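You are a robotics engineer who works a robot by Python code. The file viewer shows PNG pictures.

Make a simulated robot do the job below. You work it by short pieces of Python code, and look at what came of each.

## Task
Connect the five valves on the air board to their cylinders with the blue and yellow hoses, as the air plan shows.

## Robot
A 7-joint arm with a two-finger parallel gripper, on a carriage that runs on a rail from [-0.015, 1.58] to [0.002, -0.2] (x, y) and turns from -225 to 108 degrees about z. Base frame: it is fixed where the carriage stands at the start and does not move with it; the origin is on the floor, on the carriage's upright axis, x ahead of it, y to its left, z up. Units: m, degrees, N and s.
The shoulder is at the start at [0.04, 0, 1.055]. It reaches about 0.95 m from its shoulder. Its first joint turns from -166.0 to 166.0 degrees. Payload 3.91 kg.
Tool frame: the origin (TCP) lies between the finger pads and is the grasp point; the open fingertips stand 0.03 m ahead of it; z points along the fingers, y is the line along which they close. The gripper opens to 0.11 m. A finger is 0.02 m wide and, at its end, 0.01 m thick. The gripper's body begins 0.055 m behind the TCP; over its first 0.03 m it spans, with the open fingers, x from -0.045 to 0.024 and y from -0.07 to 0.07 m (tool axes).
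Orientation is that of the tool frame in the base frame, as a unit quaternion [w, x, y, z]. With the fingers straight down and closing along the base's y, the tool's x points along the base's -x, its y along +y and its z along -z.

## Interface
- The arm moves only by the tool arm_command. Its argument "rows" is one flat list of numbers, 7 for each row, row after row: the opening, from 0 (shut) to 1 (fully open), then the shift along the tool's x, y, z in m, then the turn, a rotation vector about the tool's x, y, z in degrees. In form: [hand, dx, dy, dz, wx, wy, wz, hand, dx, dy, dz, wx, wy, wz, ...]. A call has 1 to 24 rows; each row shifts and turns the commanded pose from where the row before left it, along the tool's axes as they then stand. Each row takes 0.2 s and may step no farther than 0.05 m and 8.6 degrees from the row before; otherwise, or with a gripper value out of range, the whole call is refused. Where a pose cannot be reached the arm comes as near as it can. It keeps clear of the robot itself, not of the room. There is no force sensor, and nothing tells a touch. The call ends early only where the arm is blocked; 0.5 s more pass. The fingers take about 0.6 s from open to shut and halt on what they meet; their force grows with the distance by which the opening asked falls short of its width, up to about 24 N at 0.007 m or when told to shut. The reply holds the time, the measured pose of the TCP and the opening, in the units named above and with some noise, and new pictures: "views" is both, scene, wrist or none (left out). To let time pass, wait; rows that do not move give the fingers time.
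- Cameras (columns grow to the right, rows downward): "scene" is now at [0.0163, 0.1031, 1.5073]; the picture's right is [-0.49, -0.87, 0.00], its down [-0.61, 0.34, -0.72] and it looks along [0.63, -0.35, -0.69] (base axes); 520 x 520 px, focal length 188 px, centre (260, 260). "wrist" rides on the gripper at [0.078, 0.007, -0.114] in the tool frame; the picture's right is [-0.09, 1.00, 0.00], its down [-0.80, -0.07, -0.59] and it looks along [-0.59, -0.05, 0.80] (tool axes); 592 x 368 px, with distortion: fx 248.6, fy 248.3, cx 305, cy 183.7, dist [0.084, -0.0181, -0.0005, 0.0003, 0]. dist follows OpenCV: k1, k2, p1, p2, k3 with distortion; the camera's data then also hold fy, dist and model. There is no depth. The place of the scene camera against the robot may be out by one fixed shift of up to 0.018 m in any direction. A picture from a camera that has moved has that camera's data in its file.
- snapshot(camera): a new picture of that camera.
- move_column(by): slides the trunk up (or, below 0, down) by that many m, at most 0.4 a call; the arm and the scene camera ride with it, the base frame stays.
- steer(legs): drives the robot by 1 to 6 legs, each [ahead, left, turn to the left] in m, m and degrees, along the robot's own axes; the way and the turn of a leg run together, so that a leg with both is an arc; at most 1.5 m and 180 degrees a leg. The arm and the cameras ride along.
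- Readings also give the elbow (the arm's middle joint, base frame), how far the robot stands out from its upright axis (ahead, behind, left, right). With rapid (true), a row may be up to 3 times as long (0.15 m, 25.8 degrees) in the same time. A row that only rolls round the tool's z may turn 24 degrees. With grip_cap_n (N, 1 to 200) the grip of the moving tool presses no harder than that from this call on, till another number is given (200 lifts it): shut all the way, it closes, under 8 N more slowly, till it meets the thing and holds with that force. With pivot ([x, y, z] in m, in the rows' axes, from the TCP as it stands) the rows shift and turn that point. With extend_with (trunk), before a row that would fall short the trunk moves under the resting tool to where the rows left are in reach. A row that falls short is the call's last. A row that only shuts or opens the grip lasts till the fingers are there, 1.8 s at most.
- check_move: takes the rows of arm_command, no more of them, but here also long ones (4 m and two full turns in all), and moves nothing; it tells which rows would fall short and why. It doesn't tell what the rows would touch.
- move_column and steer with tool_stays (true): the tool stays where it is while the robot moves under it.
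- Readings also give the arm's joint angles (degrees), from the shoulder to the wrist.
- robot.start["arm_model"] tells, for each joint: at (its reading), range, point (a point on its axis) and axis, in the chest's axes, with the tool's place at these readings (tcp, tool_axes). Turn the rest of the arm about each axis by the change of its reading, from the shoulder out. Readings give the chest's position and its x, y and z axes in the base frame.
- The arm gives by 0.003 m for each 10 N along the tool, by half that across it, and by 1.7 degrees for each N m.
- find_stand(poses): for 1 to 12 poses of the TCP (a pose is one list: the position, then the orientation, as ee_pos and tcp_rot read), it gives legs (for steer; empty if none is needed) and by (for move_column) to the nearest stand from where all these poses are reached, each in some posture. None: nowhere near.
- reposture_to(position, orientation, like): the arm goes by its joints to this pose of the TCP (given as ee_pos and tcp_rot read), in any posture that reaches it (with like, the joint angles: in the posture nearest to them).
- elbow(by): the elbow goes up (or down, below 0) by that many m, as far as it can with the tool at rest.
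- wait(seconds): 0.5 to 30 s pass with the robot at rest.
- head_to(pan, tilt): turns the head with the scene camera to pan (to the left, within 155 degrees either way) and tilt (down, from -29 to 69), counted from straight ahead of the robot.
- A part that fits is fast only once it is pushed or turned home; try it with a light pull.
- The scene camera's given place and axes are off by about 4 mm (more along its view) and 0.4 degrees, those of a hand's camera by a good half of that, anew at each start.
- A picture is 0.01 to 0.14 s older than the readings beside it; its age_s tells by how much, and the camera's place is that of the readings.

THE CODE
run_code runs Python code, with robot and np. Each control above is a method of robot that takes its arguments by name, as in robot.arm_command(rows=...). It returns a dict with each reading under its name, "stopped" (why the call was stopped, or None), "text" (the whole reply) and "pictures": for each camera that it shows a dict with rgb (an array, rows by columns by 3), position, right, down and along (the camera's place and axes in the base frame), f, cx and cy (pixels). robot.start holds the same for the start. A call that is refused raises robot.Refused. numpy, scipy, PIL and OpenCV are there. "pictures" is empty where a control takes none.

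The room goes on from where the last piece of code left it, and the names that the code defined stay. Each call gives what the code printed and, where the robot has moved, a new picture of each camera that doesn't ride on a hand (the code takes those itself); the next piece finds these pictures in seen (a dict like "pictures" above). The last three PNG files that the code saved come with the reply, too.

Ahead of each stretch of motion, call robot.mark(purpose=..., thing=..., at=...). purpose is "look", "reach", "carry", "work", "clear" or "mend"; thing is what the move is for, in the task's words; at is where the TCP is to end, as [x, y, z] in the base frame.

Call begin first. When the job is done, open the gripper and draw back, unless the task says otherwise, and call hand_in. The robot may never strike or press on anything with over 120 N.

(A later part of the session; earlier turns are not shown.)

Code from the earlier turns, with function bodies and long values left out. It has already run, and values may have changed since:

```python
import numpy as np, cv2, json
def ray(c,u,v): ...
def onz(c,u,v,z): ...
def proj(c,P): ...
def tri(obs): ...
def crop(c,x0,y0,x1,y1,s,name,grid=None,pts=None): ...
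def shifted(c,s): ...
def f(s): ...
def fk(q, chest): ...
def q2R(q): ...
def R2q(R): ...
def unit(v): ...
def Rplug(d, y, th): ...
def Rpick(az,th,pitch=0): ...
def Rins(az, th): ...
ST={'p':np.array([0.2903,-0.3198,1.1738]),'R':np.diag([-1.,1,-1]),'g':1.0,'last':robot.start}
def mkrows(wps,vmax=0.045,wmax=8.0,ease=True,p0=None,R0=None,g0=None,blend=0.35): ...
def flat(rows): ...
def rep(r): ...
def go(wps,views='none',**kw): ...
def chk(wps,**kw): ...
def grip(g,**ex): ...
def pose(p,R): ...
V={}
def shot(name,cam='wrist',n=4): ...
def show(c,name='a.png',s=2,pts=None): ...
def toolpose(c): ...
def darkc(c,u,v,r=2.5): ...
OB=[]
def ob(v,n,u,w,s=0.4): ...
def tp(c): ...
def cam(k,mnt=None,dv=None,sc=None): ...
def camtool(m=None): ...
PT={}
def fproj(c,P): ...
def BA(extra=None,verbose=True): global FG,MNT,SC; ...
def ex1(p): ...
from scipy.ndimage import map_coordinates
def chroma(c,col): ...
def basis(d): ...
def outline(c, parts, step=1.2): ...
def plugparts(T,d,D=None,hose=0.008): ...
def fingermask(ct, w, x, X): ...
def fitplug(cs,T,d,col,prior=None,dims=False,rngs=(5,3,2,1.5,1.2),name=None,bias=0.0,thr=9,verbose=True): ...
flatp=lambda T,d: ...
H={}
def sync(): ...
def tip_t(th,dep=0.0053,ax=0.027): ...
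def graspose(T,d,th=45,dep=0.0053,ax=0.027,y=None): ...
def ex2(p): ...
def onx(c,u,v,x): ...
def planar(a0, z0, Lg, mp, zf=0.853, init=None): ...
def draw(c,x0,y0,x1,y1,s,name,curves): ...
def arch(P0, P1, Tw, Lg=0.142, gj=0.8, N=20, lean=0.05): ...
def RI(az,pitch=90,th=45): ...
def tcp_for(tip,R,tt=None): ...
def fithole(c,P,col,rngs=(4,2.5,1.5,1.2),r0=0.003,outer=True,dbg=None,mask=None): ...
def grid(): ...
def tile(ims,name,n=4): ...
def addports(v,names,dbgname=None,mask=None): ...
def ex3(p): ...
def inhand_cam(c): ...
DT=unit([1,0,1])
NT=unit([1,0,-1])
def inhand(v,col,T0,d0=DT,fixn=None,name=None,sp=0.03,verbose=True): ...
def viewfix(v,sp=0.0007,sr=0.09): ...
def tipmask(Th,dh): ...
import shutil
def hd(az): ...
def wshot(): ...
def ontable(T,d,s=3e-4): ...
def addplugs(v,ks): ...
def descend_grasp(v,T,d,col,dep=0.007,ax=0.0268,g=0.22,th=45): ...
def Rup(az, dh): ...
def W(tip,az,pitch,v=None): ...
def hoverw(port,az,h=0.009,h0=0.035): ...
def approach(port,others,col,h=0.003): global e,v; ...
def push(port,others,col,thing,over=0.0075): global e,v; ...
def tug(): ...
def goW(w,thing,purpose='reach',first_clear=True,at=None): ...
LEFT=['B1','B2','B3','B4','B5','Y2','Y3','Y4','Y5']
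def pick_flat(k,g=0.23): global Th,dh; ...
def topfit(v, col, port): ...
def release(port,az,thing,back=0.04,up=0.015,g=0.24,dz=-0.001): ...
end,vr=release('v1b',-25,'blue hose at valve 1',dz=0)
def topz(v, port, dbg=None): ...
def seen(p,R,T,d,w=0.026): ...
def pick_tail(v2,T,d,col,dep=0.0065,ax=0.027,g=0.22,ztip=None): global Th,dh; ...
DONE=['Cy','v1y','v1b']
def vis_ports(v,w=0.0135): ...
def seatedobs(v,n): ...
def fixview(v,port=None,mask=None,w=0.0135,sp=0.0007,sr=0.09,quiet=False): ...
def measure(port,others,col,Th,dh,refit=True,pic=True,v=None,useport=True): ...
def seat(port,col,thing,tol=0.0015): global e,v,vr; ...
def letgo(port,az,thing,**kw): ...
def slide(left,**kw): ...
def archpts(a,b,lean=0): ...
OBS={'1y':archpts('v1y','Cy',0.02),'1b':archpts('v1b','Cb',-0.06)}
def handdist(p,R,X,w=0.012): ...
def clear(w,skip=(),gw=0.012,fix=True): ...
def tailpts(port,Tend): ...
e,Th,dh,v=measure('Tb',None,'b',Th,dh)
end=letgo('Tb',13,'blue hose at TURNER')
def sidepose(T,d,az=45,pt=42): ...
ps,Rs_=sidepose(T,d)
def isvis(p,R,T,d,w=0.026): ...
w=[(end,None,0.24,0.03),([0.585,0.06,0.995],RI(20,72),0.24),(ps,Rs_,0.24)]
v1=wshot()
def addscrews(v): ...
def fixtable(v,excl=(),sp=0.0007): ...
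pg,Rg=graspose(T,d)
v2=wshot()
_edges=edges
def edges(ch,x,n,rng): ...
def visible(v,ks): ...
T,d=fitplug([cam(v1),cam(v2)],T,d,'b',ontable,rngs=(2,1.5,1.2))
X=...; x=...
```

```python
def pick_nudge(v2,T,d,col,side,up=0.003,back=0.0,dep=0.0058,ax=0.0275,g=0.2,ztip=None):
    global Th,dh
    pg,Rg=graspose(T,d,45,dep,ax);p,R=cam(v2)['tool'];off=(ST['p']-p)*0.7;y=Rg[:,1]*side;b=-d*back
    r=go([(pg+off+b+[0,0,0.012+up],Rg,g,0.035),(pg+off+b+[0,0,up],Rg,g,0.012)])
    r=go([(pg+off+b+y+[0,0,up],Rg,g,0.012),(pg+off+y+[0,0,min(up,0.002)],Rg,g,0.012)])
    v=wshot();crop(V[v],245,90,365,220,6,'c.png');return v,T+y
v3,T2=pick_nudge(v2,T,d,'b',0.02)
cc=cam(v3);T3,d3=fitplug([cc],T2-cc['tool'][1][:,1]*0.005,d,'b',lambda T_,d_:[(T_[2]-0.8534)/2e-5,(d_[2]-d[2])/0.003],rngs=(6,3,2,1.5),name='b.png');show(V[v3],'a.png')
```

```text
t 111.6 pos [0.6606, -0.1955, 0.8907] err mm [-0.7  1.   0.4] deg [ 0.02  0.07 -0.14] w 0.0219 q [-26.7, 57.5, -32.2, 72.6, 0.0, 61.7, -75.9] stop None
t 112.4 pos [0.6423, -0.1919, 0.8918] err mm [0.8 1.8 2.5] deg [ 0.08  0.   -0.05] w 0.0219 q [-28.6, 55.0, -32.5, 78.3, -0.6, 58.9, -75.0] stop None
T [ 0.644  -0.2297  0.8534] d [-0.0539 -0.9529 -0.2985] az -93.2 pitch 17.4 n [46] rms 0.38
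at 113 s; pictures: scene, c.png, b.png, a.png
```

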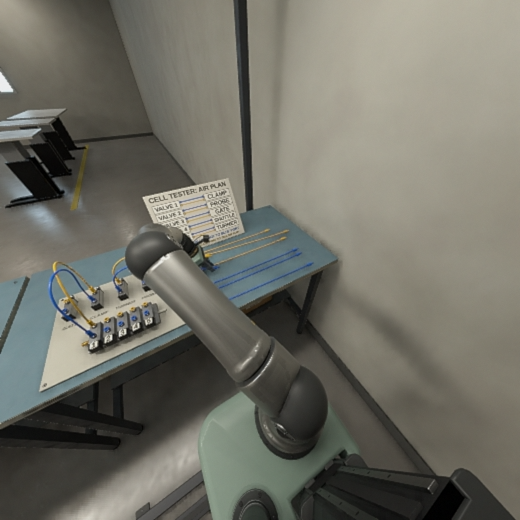

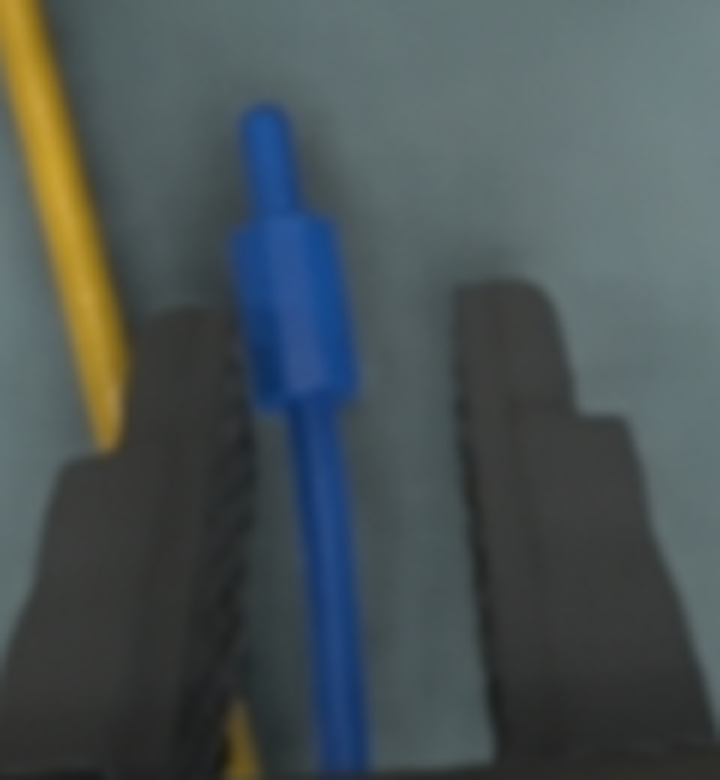

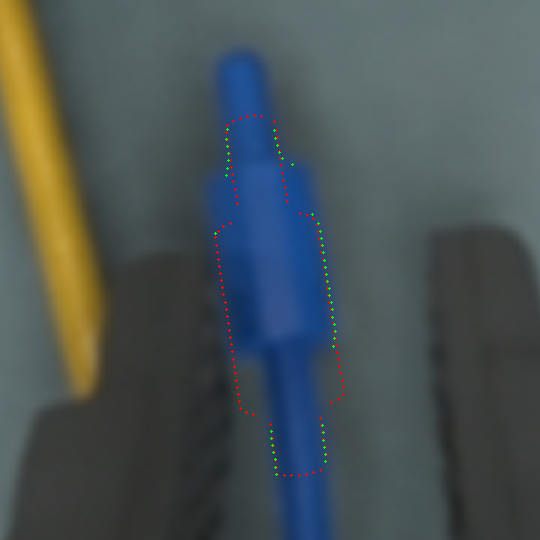

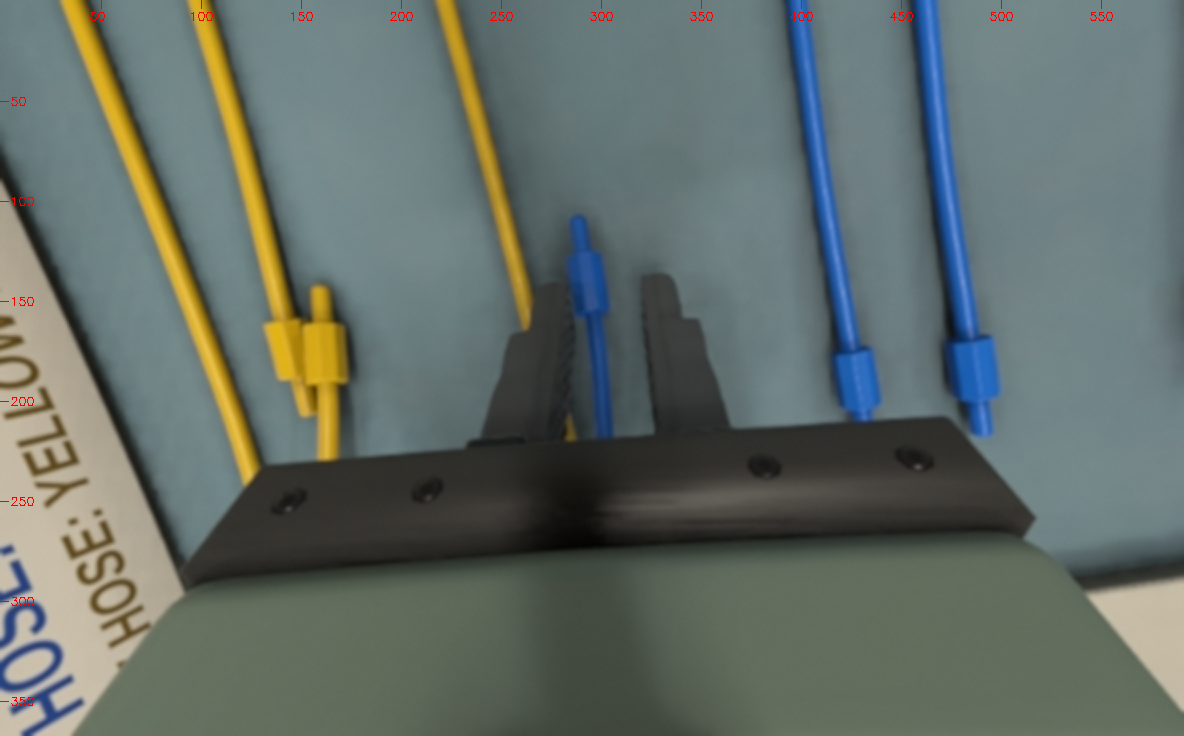

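```python
T0=onz(cc,288,108.5,0.8536);d0=unit(hd(-95)*np.cos(.26)-[0,0,np.sin(.26)])
T3,d3=fitplug([cc],T0,d0,'b',lambda T_,d_:[(T_[2]-0.8536)/2e-5,(d_[2]-d0[2])/0.05],rngs=(3,2,1.5,1.2),name='c.png')
s=shot('s14','scene',8);crop(s,170,235,240,285,12,'b.png',10,fproj(cam('s14'),np.array([T3-d3*k for k in(0,.033,.06,.09)])))
```

```text
T [ 0.6437 -0.2364  0.8536] d [-0.052  -0.9785 -0.1997] az -93.0 pitch 11.5 n [82] rms 0.22
at 113 s; pictures: c.png, b.png
```

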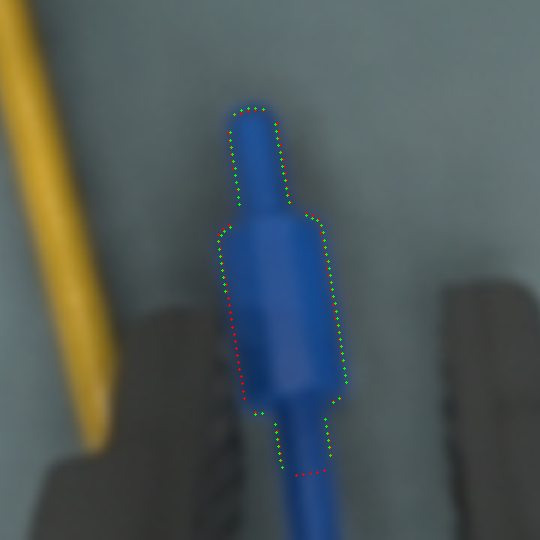

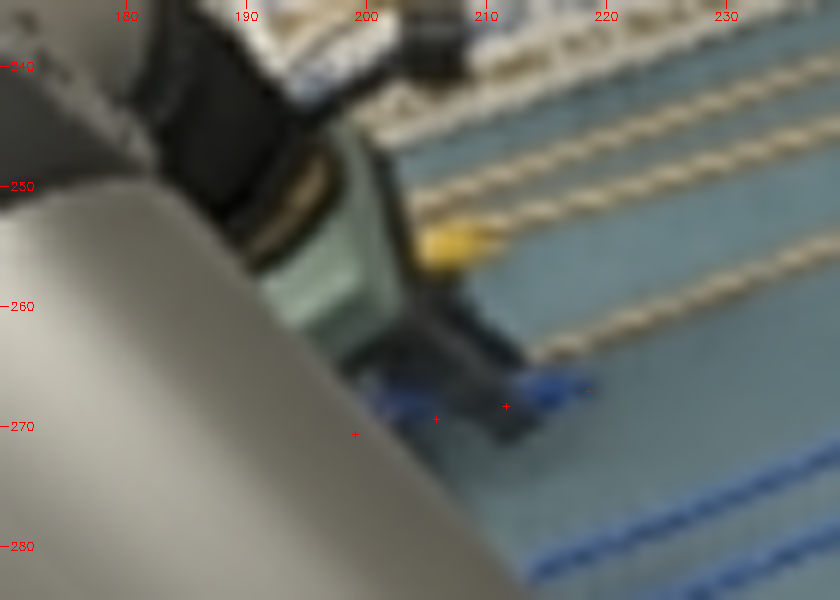

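```python
def close_at(v,T,d,col,side=0.0,dep=0.0062,ax=0.027,g=0.2,ztip=None):
    global Th,dh
    pg,Rg=graspose(T,d,45,dep,ax);pg=pg+Rg[:,1]*side;p,R=cam(v)['tool'];off=(ST['p']-p)*0.7
    r=go([(pg+off,Rg,g,0.008)]);print('grasp err mm',np.round((np.array(r['ee_pos'])-pg)*1e3,1));grip(0.0);v3=wshot();fixtable(v3,('Y4','Y2'),sp=0.0005)
    cc=cam(v3);cc['w']=0.0135;p,R=cc['tool'];zt=T[2] if ztip is None else ztip;T0=T+Rg[:,1]*side
    T3,d3=fitplug([cc],T0,d,col,lambda T_,d_:[(T_[2]-zt)/2e-5,(d_[2]-d[2])/0.003],rngs=(4,3,2,1.5,1.2),name='b.png')
    Th=R.T@(T3-p);dh=R.T@d3
    print('in hand: axial %.1f depth %.1f side %.1f tilt %.1f yaw %.1f'%(Th@DT*1e3,Th@NT*1e3,Th[1]*1e3,np.degrees(np.arcsin(dh@NT)),np.degrees(np.arcsin(dh[1]))));show(V[v3],'a.png')
a=np.radians(13);d3=unit(hd(-94.5)*np.cos(a)-[0,0,np.sin(a)])
close_at(v3,T3,d3,'b',side=0.004,ztip=0.8538)
```

```text
t 113.4 pos [0.6413, -0.2017, 0.8828] err mm [-0.8  0.2 -0.1] deg [0.38 0.33 0.1 ] w 0.0219 q [-30.0, 56.2, -33.7, 79.4, -3.9, 56.9, -75.8] stop None
grasp err mm [-1.1 -0.7 -1.2]
t 113.9 pos [0.6413, -0.2018, 0.8827] err mm [-0.8  0.1 -0.2] deg [0.38 0.33 0.1 ] w 0.0113 q [-30.0, 56.2, -33.7, 79.4, -3.9, 56.9, -75.8] stop None
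[] 0
T [ 0.6368 -0.2407  0.8538] d [-0.0993 -0.9696 -0.2237] az -95.8 pitch 12.9 n [107] rms 0.39 
in hand: axial 44.7 depth -19.7 side 0.7 tilt 0.5 yaw 1.3
at 114 s; pictures: scene, b.png, a.png
```

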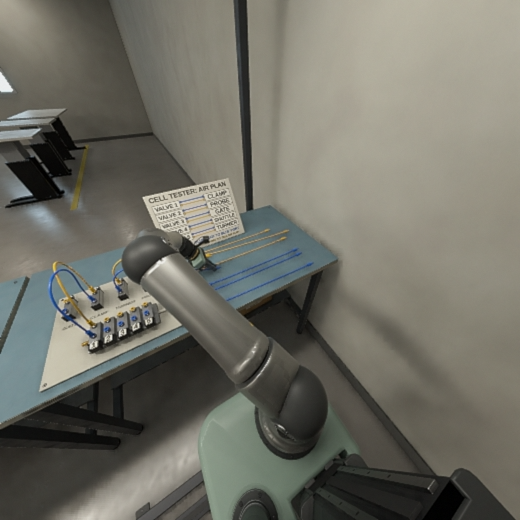

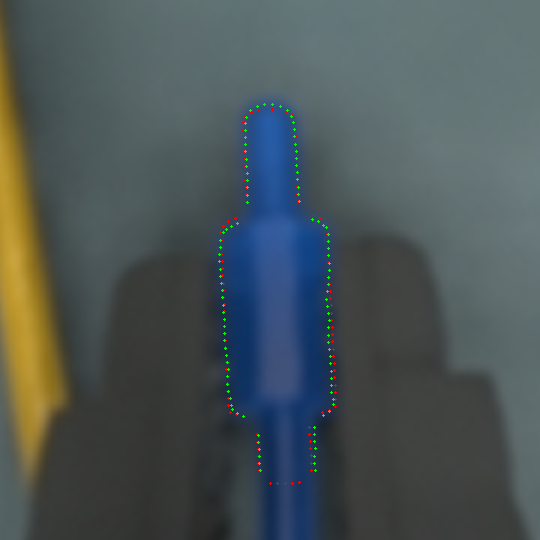

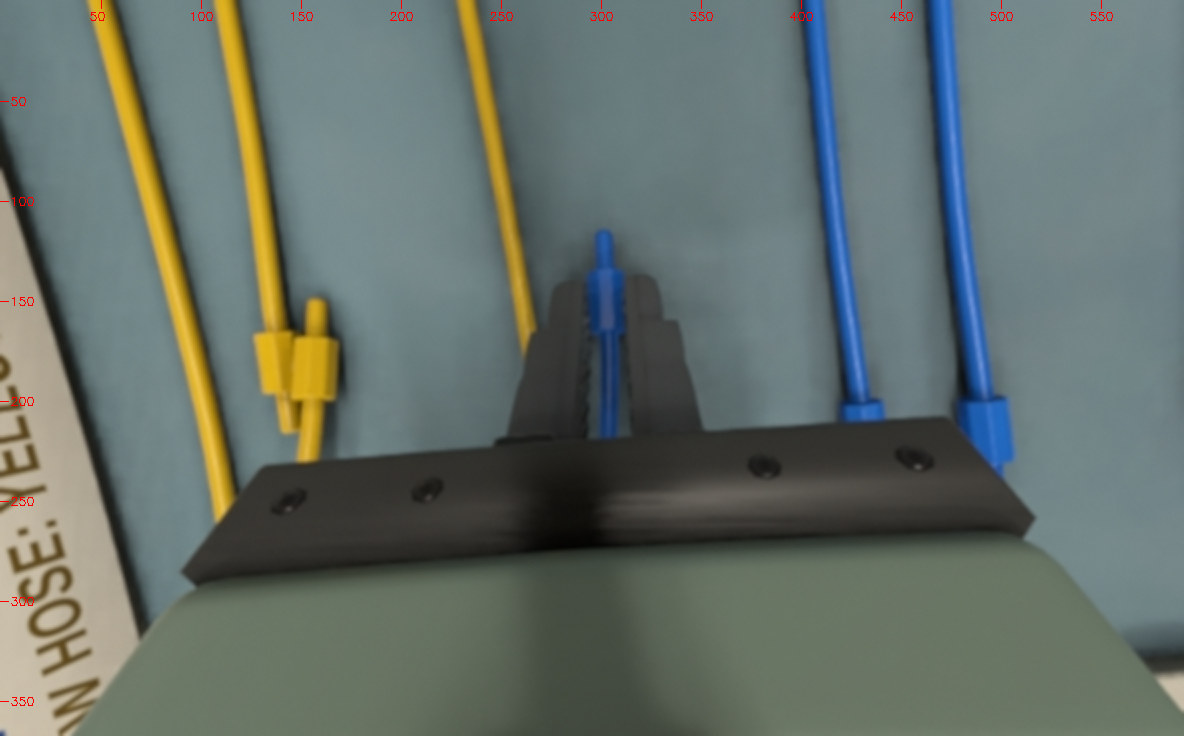

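```python
Th=Th+NT*0.0003;del OBS['tailTb']
az=10
w=[W([0.635,-0.225,0.895],84,20,0.03),W([0.575,-0.12,0.965],60,52),W([0.51,0.02,0.975],20,84)]+hoverw('v5b',az,h=0.007,h0=0.03)
clear(w+hoverw('v5b',az,-0.012)[1:],skip=('v5b',));chk(w)
goW(w,'blue hose to valve 5 blue port','carry')
e,Th,dh,v=measure('v5b',None,'b',Th,dh);show(V[v],'b.png')
```

```text
{'tailTy': '23mm body @0/42 (end 210)', 'ports': '19mm tip @41/42 (end 19)'}
17 every row is in reach
t 117.8 pos [0.4885, 0.0741, 0.9666] err mm [1.  2.4 3.5] deg [0.17 0.26 0.11] w 0.0112 q [-74.7, 26.2, -40.5, 127.5, 43.7, -9.9, -13.3] stop None
w63 fix mm [0.1 0.5 0.1] v2y(0.1,0.1) v2b(-0.0,-0.0) v3y(0.0,-0.2) v3b(-0.6,-0.2) v4y(-0.2,-0.4) v4b(-0.2,-0.1) v5b(0.3,0.7) v1y[0.4] v1b[0.2]
w63 tip axial 44.16 depth -19.37 side 0.49 mm; tilt 0.5 yaw 0.3
w63 tip-port mm [ 0.15  1.87 11.35] dir [-0.001 -0.017 -1.   ] port in tool (ax,depth,side) [11.38  0.54 -1.57]
at 118 s; pictures: scene, a.png, b.png
```

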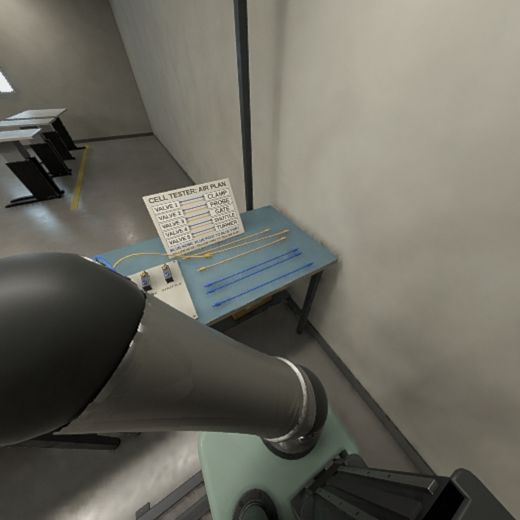

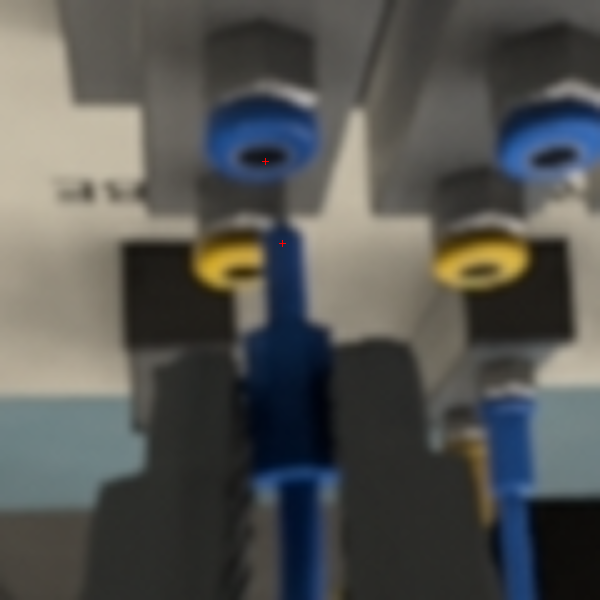

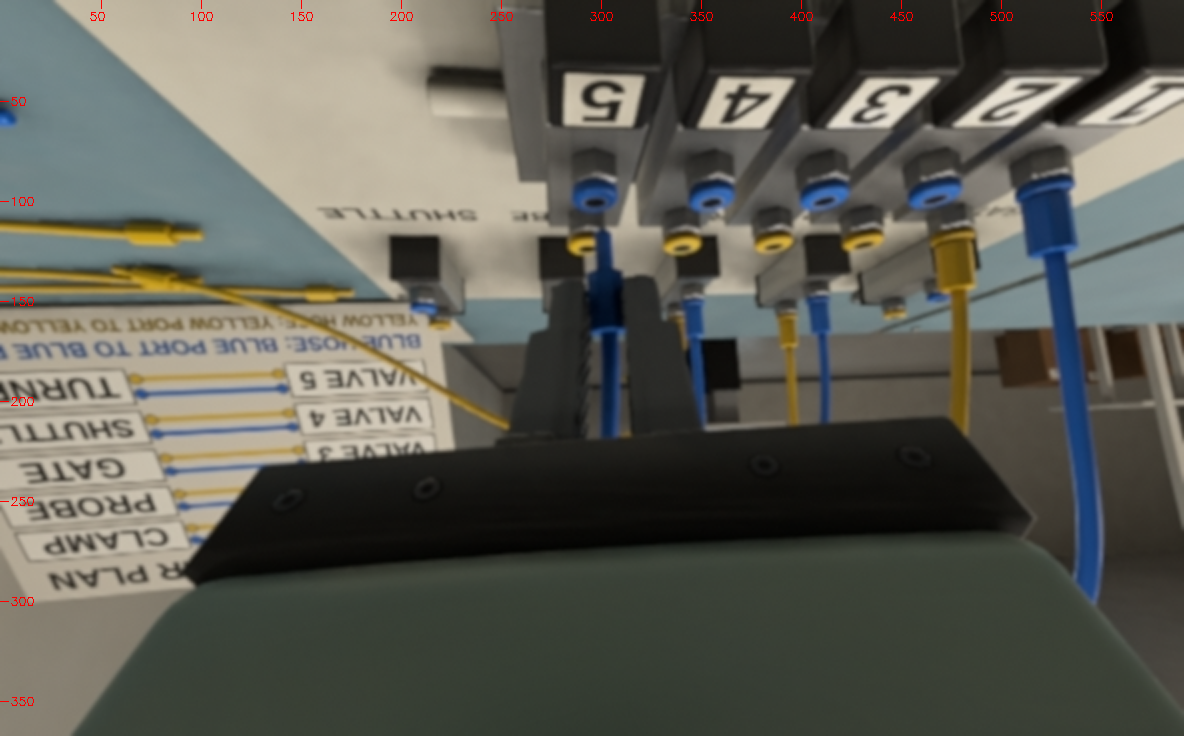

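```python
def seat(port,col,thing,tol=0.0015,entry=False,skip=False):
    global e,v,vr
    if not skip:
        go([(ST['p']-e+[0,0,0.003],None,0,0.006)]);e,_,_,v=measure(port,None,col,Th,dh,refit=False);shutil.copy('a.png','b.png')
    if np.linalg.norm(e[:2])>tol:
        go([(ST['p']-e*[.8,.8,1]+[0,0,0.002],None,0,0.006)]);e,_,_,v=measure(port,None,col,Th,dh,refit=False);shutil.copy('a.png','b.png')
        assert np.linalg.norm(e[:2])<tol
    pn=ST['p']-e*[.7,.7,1]-[0,0,0.0123];z0=ST['last']['ee_pos'][2];ez=e[2];ST['pn']=pn
    robot.mark(purpose='work',thing=thing,at=list(map(float,np.array(ST['last']['ee_pos'])-e-[0,0,0.0123])))
    w=[(pn+[0,0,0.0123+ez*0.4],None,0,0.004)]
    if entry:
        go(w+[(pn+[0,0,0.0123-0.0045],None,0,0.004)]);w=[]
        e,_,_,v=measure(port,None,col,Th,dh,refit=False,useport=False);shutil.copy('a.png','b.png');assert e[2]<-0.002,'not entered'
    r=go(w+[(pn-[0,0,0.0075],None,0,0.006)])
    dr=(z0-r['ee_pos'][2]-ez)*1e3
    e,_,_,v=measure(port,None,col,Th,dh,refit=False,useport=False);tz=topz(v,port);print('depth by reading %.1f, top %.1f'%(dr,tz))
    assert dr>10.0 and e[2]<-0.0108 and tz<21.2,'not home'
    e1=e.copy();r=go([(pn+[0,0,0.0016],None,0,0.008)])
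    e,_,_,v=measure(port,None,col,Th,dh,refit=False,useport=False);print('after pull: moved %.1f mm, top %.1f'%((e[2]-e1[2])*1e3,topz(v,port)))
    assert e[2]-e1[2]<0.0012,'slid'
    DONE.append(port)
seat('v5b','b','blue hose into valve 5 blue port',entry=True)
end=letgo('v5b',10,'blue hose at valve 5')
```

```text
t 118.6 pos [0.4868, 0.0696, 0.9571] err mm [-0.6 -0.3  2.3] deg [0.13 0.25 0.21] w 0.0112 q [-71.4, 26.3, -36.9, 128.3, 41.5, -12.0, -11.6] stop None
w64 fix mm [ 0.  -0.4  0.1] v2y(0.1,0.1) v2b(-0.0,-0.1) v3y(-0.2,-0.1) v3b(-0.5,-0.2) v4y(-0.3,-0.5) v4b(0.1,0.2) v5b(0.2,1.0) v1y[0.9] v1b[0.3]
w64 tip-port mm [-0.57 -1.76  1.61] dir [-0.    -0.017 -1.   ] port in tool (ax,depth,side) [ 1.58 -0.87  1.67]
t 119.1 pos [0.4875, 0.0727, 0.9566] err mm [-0.3  1.4  1.4] deg [0.13 0.25 0.21] w 0.0112 q [-71.6, 26.5, -37.1, 127.9, 41.8, -11.7, -11.7] stop None
w65 fix mm [-0.  -0.4 -0. ] v2y(0.2,0.1) v2b(-0.0,0.0) v3y(-0.0,-0.2) v3b(-0.3,-0.1) v4y(-0.3,-0.5) v4b(-0.2,-0.1) v5b(0.3,1.0) v1y[0.8] v1b[0.1]
w65 tip-port mm [0.13 0.09 1.72] dir [-0.001 -0.016 -1.   ] port in tool (ax,depth,side) [ 1.72  0.15 -0.03]
t 119.9 pos [0.4879, 0.0715, 0.9539] err mm [0.2 0.3 5. ] deg [0.4  0.02 0.2 ] w 0.0112 q [-70.1, 26.6, -35.5, 128.1, 40.7, -12.6, -10.7] stop None
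w66 fix mm [-0.5  0.3 -0.1] v2y(0.2,0.2) v2b(-0.1,0.2) v3y(0.1,-0.1) v3b(-0.5,0.0) v4y(-0.1,-0.5) v4b(0.2,0.2) v1y[0.9] v1b[0.1]
w66 tip-port mm [-0.38 -0.53 -1.81] dir [ 0.002 -0.012 -1.   ] port in tool (ax,depth,side) [-1.82 -0.49  0.42]
Traceback (most recent call last):
  File "code76", line 23, in <module>
    seat('v5b','b','blue hose into valve 5 blue port',entry=True)
    ~~~~^^^^^^^^^^^^^^^^^^^^^^^^^^^^^^^^^^^^^^^^^^^^^^^^^^^^^^^^^
  File "code76", line 14, in seat
    e,_,_,v=measure(port,None,col,Th,dh,refit=False,useport=False);shutil.copy('a.png','b.png');assert e[2]<-0.002,'not entered'
                                                                                                       ^^^^^^^^^^^
AssertionError: not entered
at 120 s; pictures: scene, a.png, b.png
```

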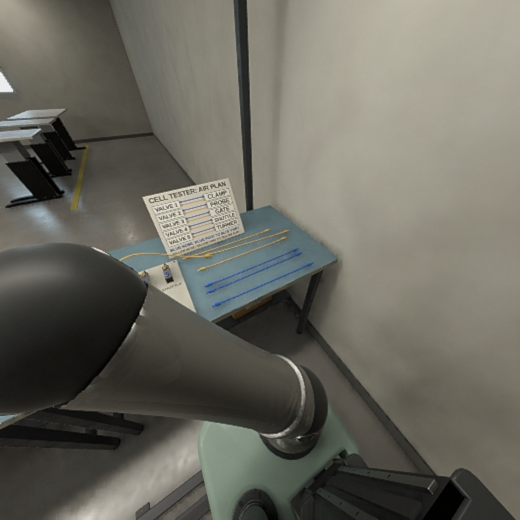

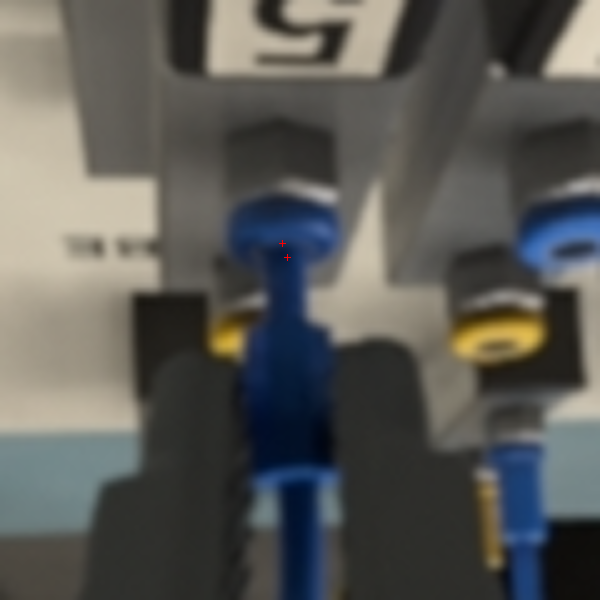

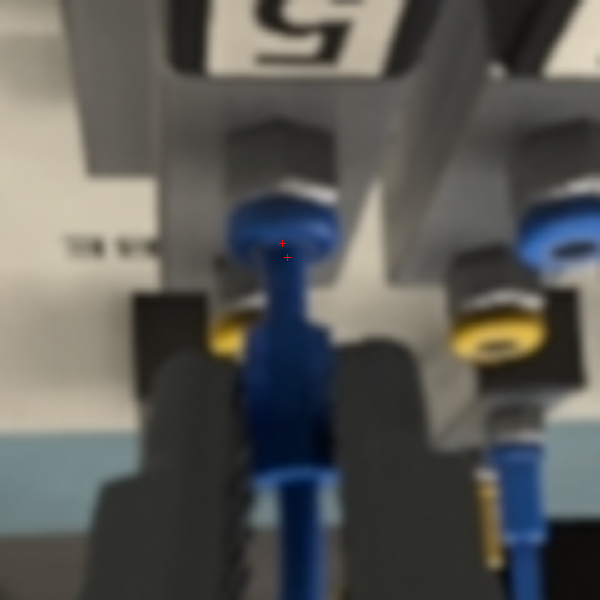

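```python
def finish(port,col):
    global e,v
    pn=ST['pn'];r=go([(pn-[0,0,0.0075],None,0,0.006)])
    e,_,_,v=measure(port,None,col,Th,dh,refit=False,useport=False);tz=topz(v,port);print('top %.1f'%tz)
    assert e[2]<-0.0108 and tz<21.2,'not home'
    e1=e.copy();r=go([(pn+[0,0,0.0016],None,0,0.008)])
    e,_,_,v=measure(port,None,col,Th,dh,refit=False,useport=False);print('after pull: moved %.1f mm, top %.1f'%((e[2]-e1[2])*1e3,topz(v,port)))
    assert e[2]-e1[2]<0.0012,'slid'
    DONE.append(port)
go([(ST['p']-[0,0,0.004],None,0,0.004)]);e,_,_,v=measure('v5b',None,'b',Th,dh,refit=False,useport=False);assert e[2]<-0.004
finish('v5b','b')
end=letgo('v5b',10,'blue hose at valve 5')
```

```text
t 120.5 pos [0.4873, 0.0733, 0.9506] err mm [-0.4  2.1  5.7] deg [0.24 0.11 0.26] w 0.0112 q [-69.2, 26.9, -34.3, 128.3, 40.1, -13.5, -10.0] stop None
w67 fix mm [-0.  -1.1 -0.4] v2y(0.3,0.3) v2b(-0.1,0.2) v3y(0.1,0.1) v3b(-0.5,0.2) v4y(-0.2,-0.3) v4b(0.2,-0.2) v1y[0.9] v1b[0.1]
w67 tip-port mm [-0.61 -0.49 -5.02] dir [ 0.002 -0.013 -1.   ] port in tool (ax,depth,side) [-5.02 -0.74  0.28]
t 121.3 pos [0.4867, 0.0711, 0.9419] err mm [-1.  -0.1  8.3] deg [ 0.64 -0.94  0.15] w 0.0112 q [-66.9, 27.5, -31.4, 128.9, 38.3, -16.4, -8.0] stop None
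w68 fix mm [-0.2  0.3  0.7] v2y(0.0,-0.0) v2b(-0.1,0.6) v3y(0.1,0.1) v3b(-0.2,-0.1) v4b(0.1,-0.1) v1y[0.8] v1b[0.1]
w68 tip-port mm [ -0.55  -0.35 -12.08] dir [ 0.02  -0.007 -1.   ] port in tool (ax,depth,side) [-12.06  -0.93   0.06]
top 19.5
t 122.0 pos [0.488, 0.0718, 0.9432] err mm [0.3 0.6 0.5] deg [0.24 0.37 0.51] w 0.0112 q [-67.7, 27.2, -32.6, 128.5, 39.0, -14.2, -9.1] stop None
w69 fix mm [-0.2 -0.5  0.1] v2y(0.4,0.4) v2b(-0.0,0.6) v3y(0.1,0.2) v3b(-0.3,-0.5) v4b(-0.1,-0.4) v1y[0.6] v1b[0.0]
w69 tip-port mm [ -0.42  -0.33 -12.17] dir [-0.002 -0.014 -1.   ] port in tool (ax,depth,side) [-12.17  -0.53   0.03]
after pull: moved -0.1 mm, top 19.7
t 122.6 pos [0.4864, 0.0705, 0.9443] err mm [-1.3 -0.7  2.6] deg [ 0.29  0.41 -0.21] w 0.026 q [-68.3, 27.3, -33.3, 128.5, 39.7, -14.0, -9.3] stop None
w70 fix mm [ 0.1 -0.5  0.1] v2y(0.5,0.3) v2b(-0.2,0.2) v3y(0.3,0.2) v3b(-0.5,-0.1) v4b(0.0,-0.2) v1y[0.9] v1b[0.2]
top after release 19.8
at 123 s; pictures: scene, a.png, c.png
```

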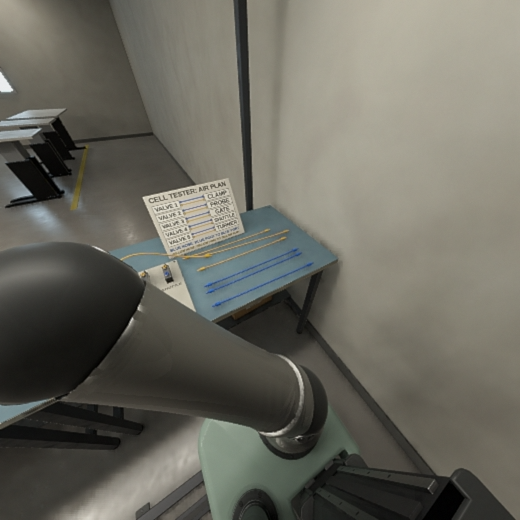

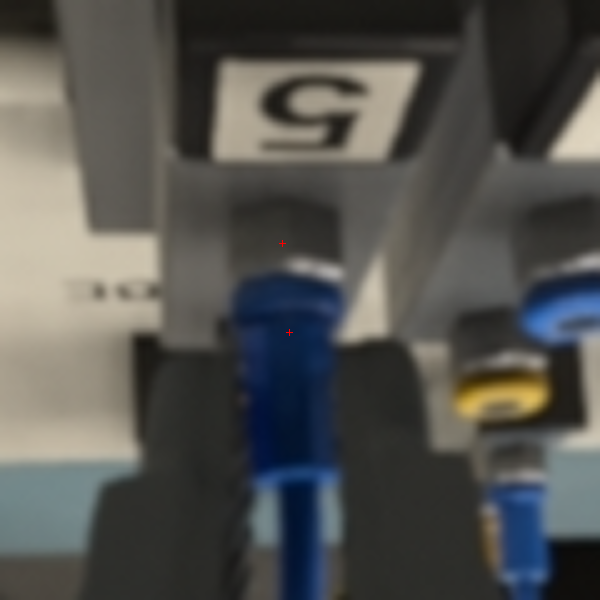

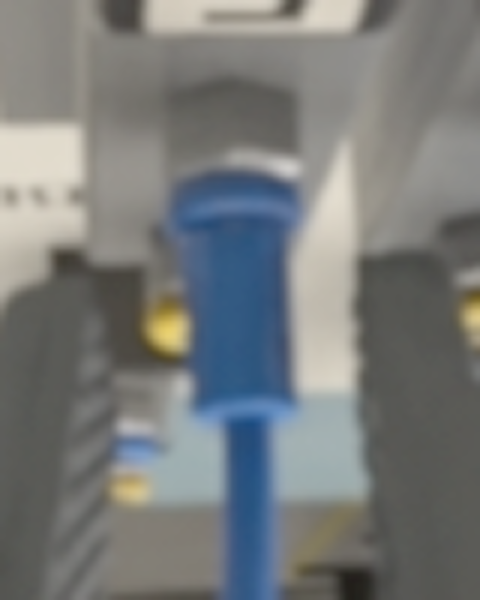

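```python
OBS['5b']=archpts('v5b','Tb')
c=cam('w62');T=onz(c,157.5,149,0.8535);d=unit(hd(-100)*.966-[0,0,.26])
T,d=fitplug([cam('w59'),cam('w60'),cam('w61'),cam('w62')],T,d,'y',ontable,rngs=(2,1.5,1.2,1.0),name='b.png')
Y4n=fitplug([cam('w60'),cam('w61')],*H['Y4'],'y',flatp,rngs=(1.5,1.2,1.0));print(H['Y4'])
pg,Rg=graspose(T,d,dep=0.0058,ax=0.0275)
w=[(end,None,0.24,0.03),([0.50,-0.03,0.99],RI(35,65),0.24),(pg-d*0.02+[-0.01,0,0.06],Rg,0.2),(pg-d*0.02+[0,0,0.03],Rg,0.2)]
clear(w+[(pg-d*0.02,Rg,0.2)],gw=0.026,skip=('v5b',));chk(w+[(pg-d*0.02,Rg,0.2)])
def cardgap(p,R):
    C=np.array([[x,y,z] for x in(-.06,-.045,.024,.03) for y in(-.07,.07) for z in(-.055,-.125)]+[[.105,y,z] for y in(-.02,.03) for z in(-.15,-.1)]+[[x,y,-.2] for x,y in((0,.06),(0,-.06))]);X=p+C@R.T
    return (0.8146+(-0.044-X[:,1])*0.065+(X[:,2]-0.853)*0.55-X[:,0]).min().round(3)
print('card',cardgap(pg-d*0.02,Rg))
```

```text
T [ 0.7375 -0.2339  0.8525] d [-0.1111 -0.9726 -0.2044] az -96.5 pitch 11.8 n [43, 67, 83, 85] rms 0.60 
T [ 0.7531 -0.192   0.8567] d [0.0756 0.9971 0.0006] az 85.7 pitch -0.0 n [58, 67] rms 0.49 
(array([ 0.7528, -0.1926,  0.8567]), array([0.0605, 0.9982, 0.    ]))
{'tailTy': '-10mm tip @42/43 (end -10)', '5b': '4mm tip @0/43 (end 170)', 'ports': '24mm tip @0/43 (end 55)'}
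18 every row is in reach
card 0.022
at 123 s; pictures: scene
```

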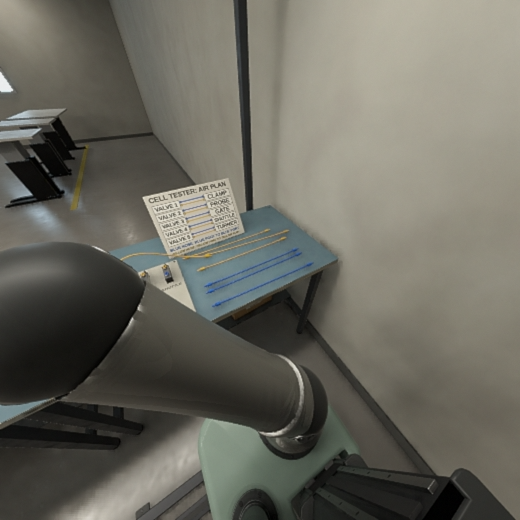

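```python
go(w[:1],ease=False);goW(w[1:],'yellow hose, free end',at=pg)
v2=wshot();show(V[v2],'a.png');cc=cam(v2)
T2,d2=fitplug([cc],T,d,'y',lambda T_,d_:ontable(T_,d_,1e-4)+[(d_[2]+0.25)/0.02],rngs=(2,1.5,1.2),name='b.png')
crop(V[v2],250,80,360,220,7,'c.png',10,fproj(cc,np.array([Y4n[0],Y4n[0]-Y4n[1]*0.0127,T2,T2-d2*0.033,T2-d2*0.05])))
```

```text
t 123.5 pos [0.4483, 0.065, 0.959] err mm [-0.   0.7  1.3] deg [ 0.41  0.27 -0.16] w 0.026 q [-78.6, 22.8, -40.4, 134.2, 46.5, -14.5, -14.0] stop None
t 126.9 pos [0.7464, -0.1782, 0.9174] err mm [2.6 0.3 0.7] deg [0.07 0.22 0.19] w 0.0225 q [-17.0, 72.1, -23.8, 33.8, -9.4, 84.3, -74.8] stop None
T [ 0.737  -0.2332  0.8532] d [-0.0983 -0.9774 -0.1871] az -95.7 pitch 10.8 n [82] rms 0.64
at 127 s; pictures: scene, a.png, b.png, c.png
```

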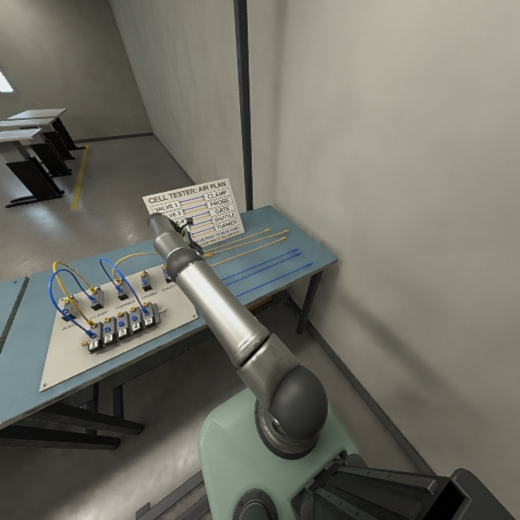

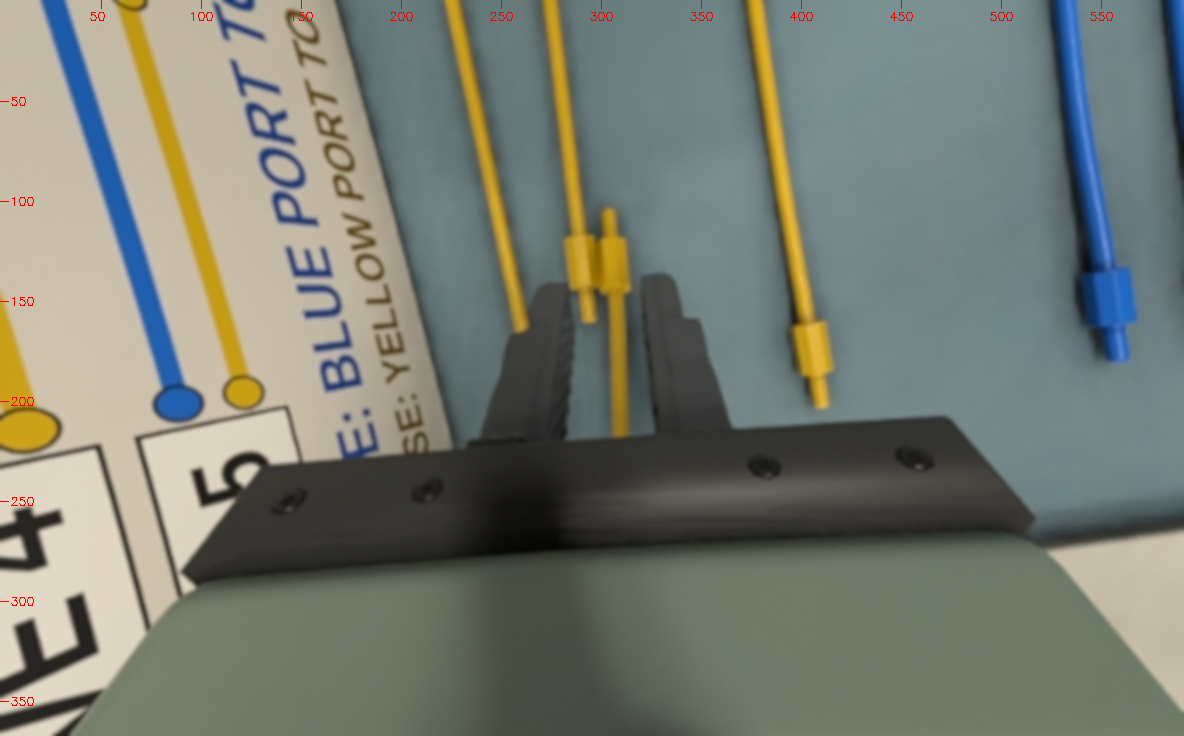

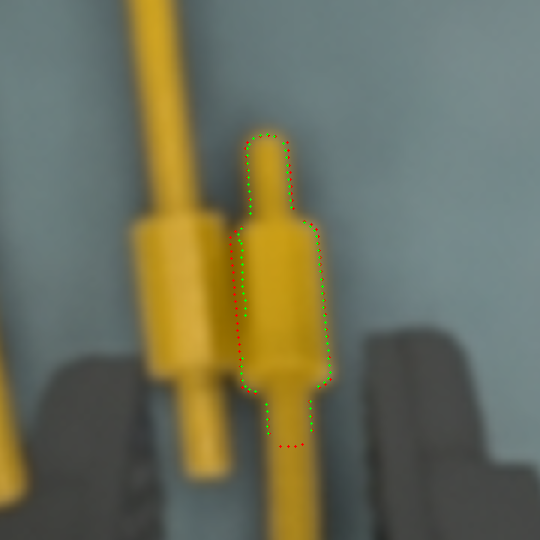

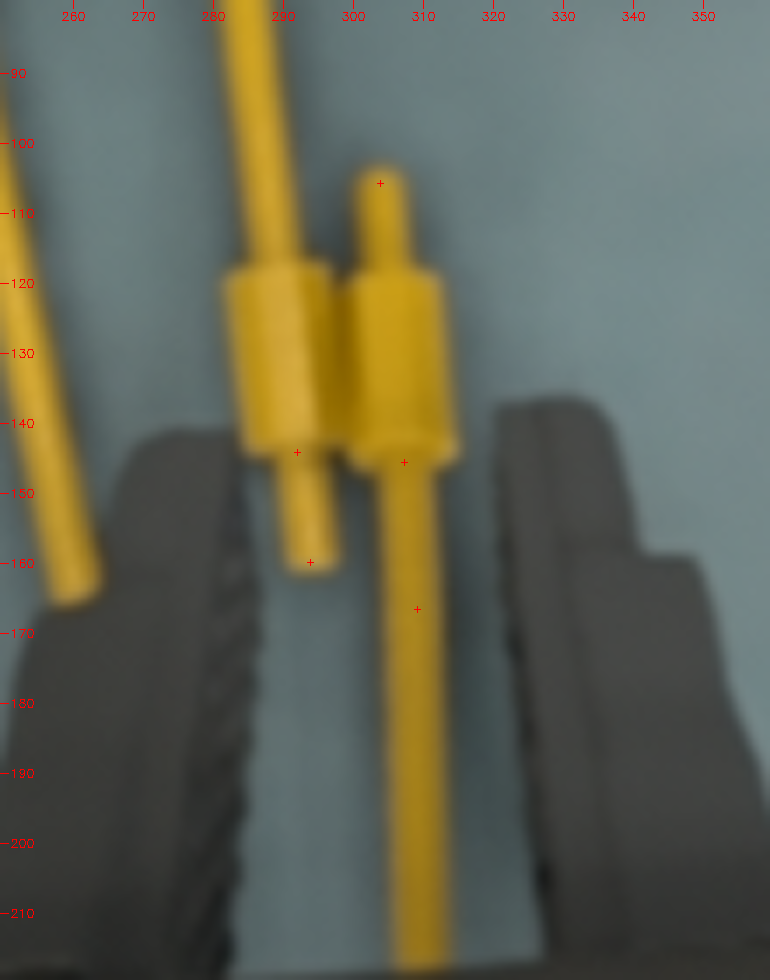

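```python
a=np.radians(15);d=unit(hd(-96)*np.cos(a)-[0,0,np.sin(a)]);T=T2
pg,Rg=graspose(T,d,45,0.0052,0.048);p,R=cam(v2)['tool'];off=(ST['p']-p)*0.7;y=Rg[:,1]
print('apex',pg+Rg@np.array([-0.0098,0,0.0297]))
robot.mark(purpose='work',thing='yellow hose, free end, off the spare plug',at=list(map(float,pg+y*0.035)))
go([(pg+off+[0,0,0.01],Rg,0.22,0.03),(pg+off,Rg,0.22,0.012)])
go([(pg+off+y*0.038,Rg,0.22,0.012),(pg+off+y*0.031-d*-0.004,Rg,0.24,0.012)])
v3=wshot();show(V[v3],'a.png');crop(V[v3],250,70,360,220,7,'c.png',10)
s=shot('s15','scene',8);crop(s,150,225,240,285,12,'b.png',10)
```

```text
apex [ 0.742  -0.1857  0.8606]
t 127.7 pos [0.7433, -0.1796, 0.8911] err mm [1.8 0.4 0.4] deg [0.31 0.3  0.29] w 0.0242 q [-16.7, 71.4, -22.1, 39.0, -8.0, 78.8, -74.6] stop None
t 129.3 pos [0.7102, -0.1792, 0.8896] err mm [-0.   1.4 -0.1] deg [ 0.3   0.18 -0.18] w 0.0262 q [-20.9, 64.2, -24.6, 55.1, -7.2, 70.9, -73.1] stop None
at 129 s; pictures: scene, a.png, c.png, b.png
```

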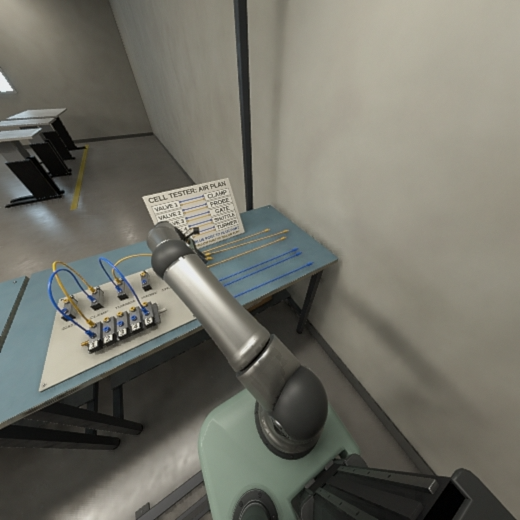

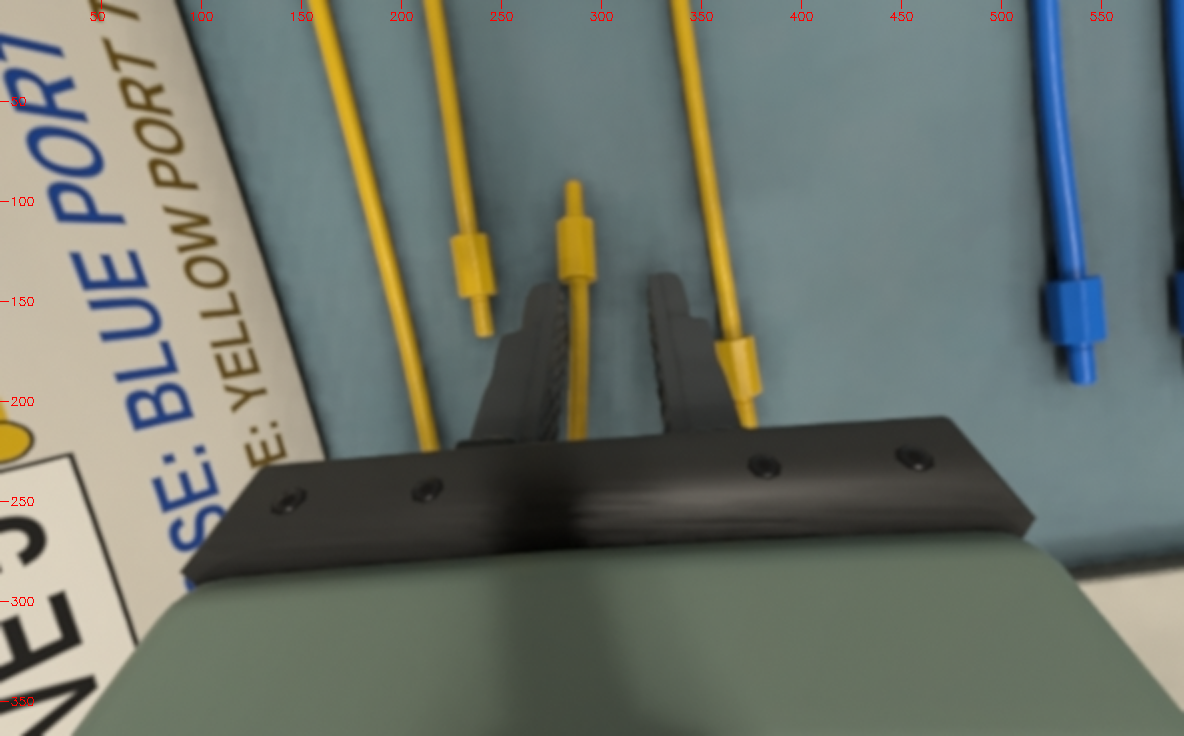

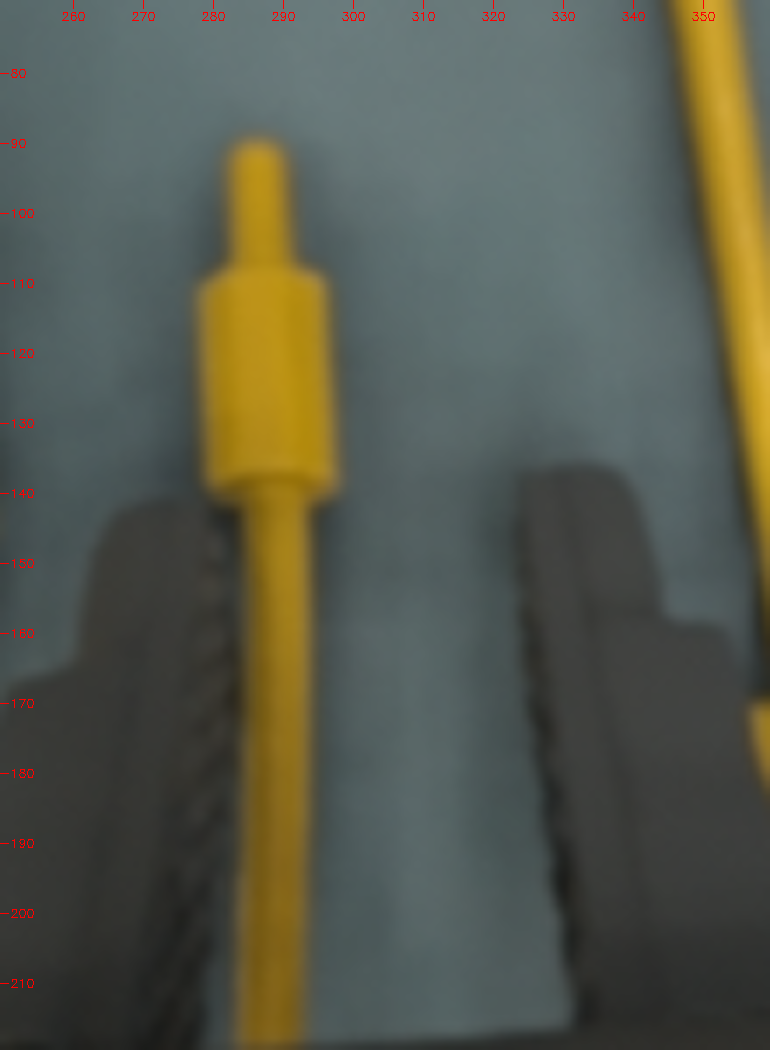

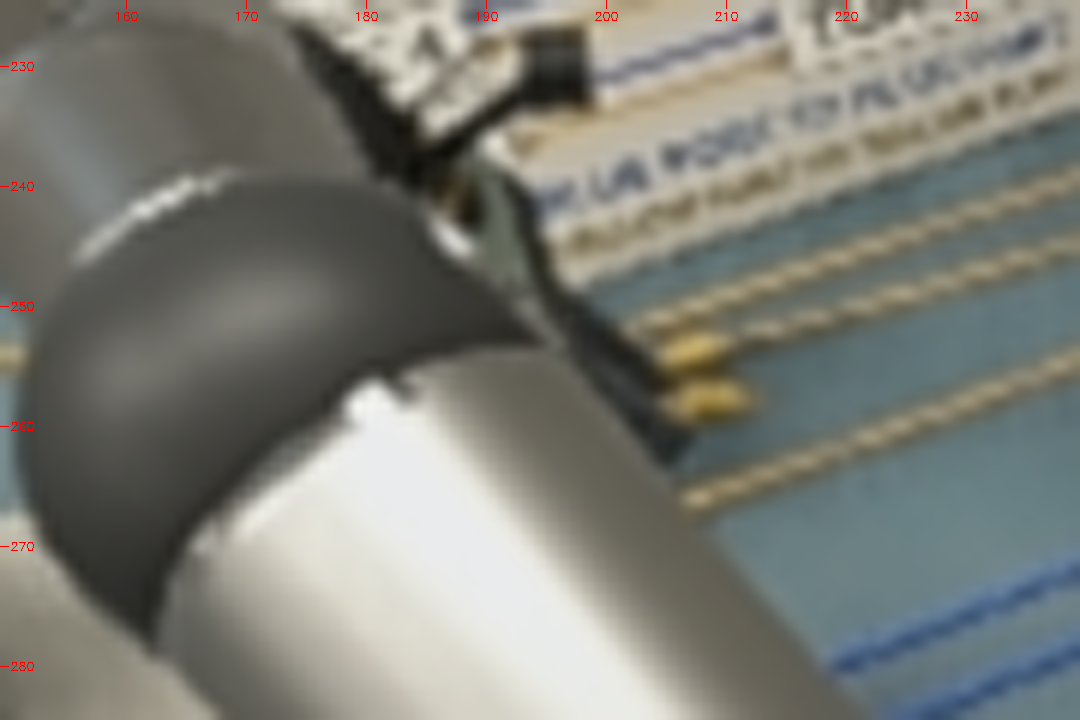

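```python
cc=cam(v3);T0=onz(cc,286.2,91,0.8535)
T3,d3=fitplug([cc],T0,d,'y',lambda T_,d_:[(T_[2]-0.8535)/2e-5,(d_[2]-d[2])/0.03],rngs=(3,2,1.5,1.2))
p,R=cc['tool'];off=(ST['p']-p)*0.7;az3=np.degrees(np.arctan2(d3[1],d3[0]));pt=-np.degrees(np.arcsin(d3[2]));print('hose from pad mm',((T3-d3*0.05-p)@R[:,1]+0.0131)*1e3)
def padpose(T,az,pt,yaw,ax,gap,w,dep=0.006):
    d=Rpick(az,45,pt)@DT;R=Rpick(az+yaw,45,pt);y0=Rpick(az,45,pt)[:,1]
    G=T-d*ax-y0*gap  # point of the far pad level with the apex, on the plug's height
    return G-R@(np.array([-0.0098,-w/2,0.0297])+dep*NT)+off,R,w/0.11
w=[padpose(T3,az3,pt,16,0.044,0.0045,0.021)+(0.01,),padpose(T3,az3,pt,16,0.029,0.007,0.021)+(0.007,),padpose(T3,az3,pt,0,0.0265,0.0063,0.018)+(0.007,)]
print([q[0] for q in w],ST['p']);chk(w)
robot.mark(purpose='reach',thing='yellow hose, free end',at=list(map(float,w[-1][0])))
go(w);v4=wshot();crop(V[v4],250,70,360,220,7,'c.png',10);show(V[v4],'a.png')
```

```text
T [ 0.713  -0.2355  0.8535] d [-0.1218 -0.9658 -0.229 ] az -97.2 pitch 13.2 n [105] rms 0.27 
hose from pad mm 3.907309421137532
[array([ 0.7107, -0.1875,  0.8887]), array([ 0.7114, -0.2023,  0.8853]), array([ 0.7142, -0.2019,  0.8847])] [ 0.7102 -0.1806  0.8897]
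8 every row is in reach
t 131.3 pos [0.7141, -0.1999, 0.8855] err mm [-0.1  2.   0.8] deg [0.37 0.05 0.34] w 0.0182 q [-19.4, 65.4, -24.9, 53.9, -8.5, 71.1, -73.0] stop None
at 131 s; pictures: scene, c.png, a.png
```

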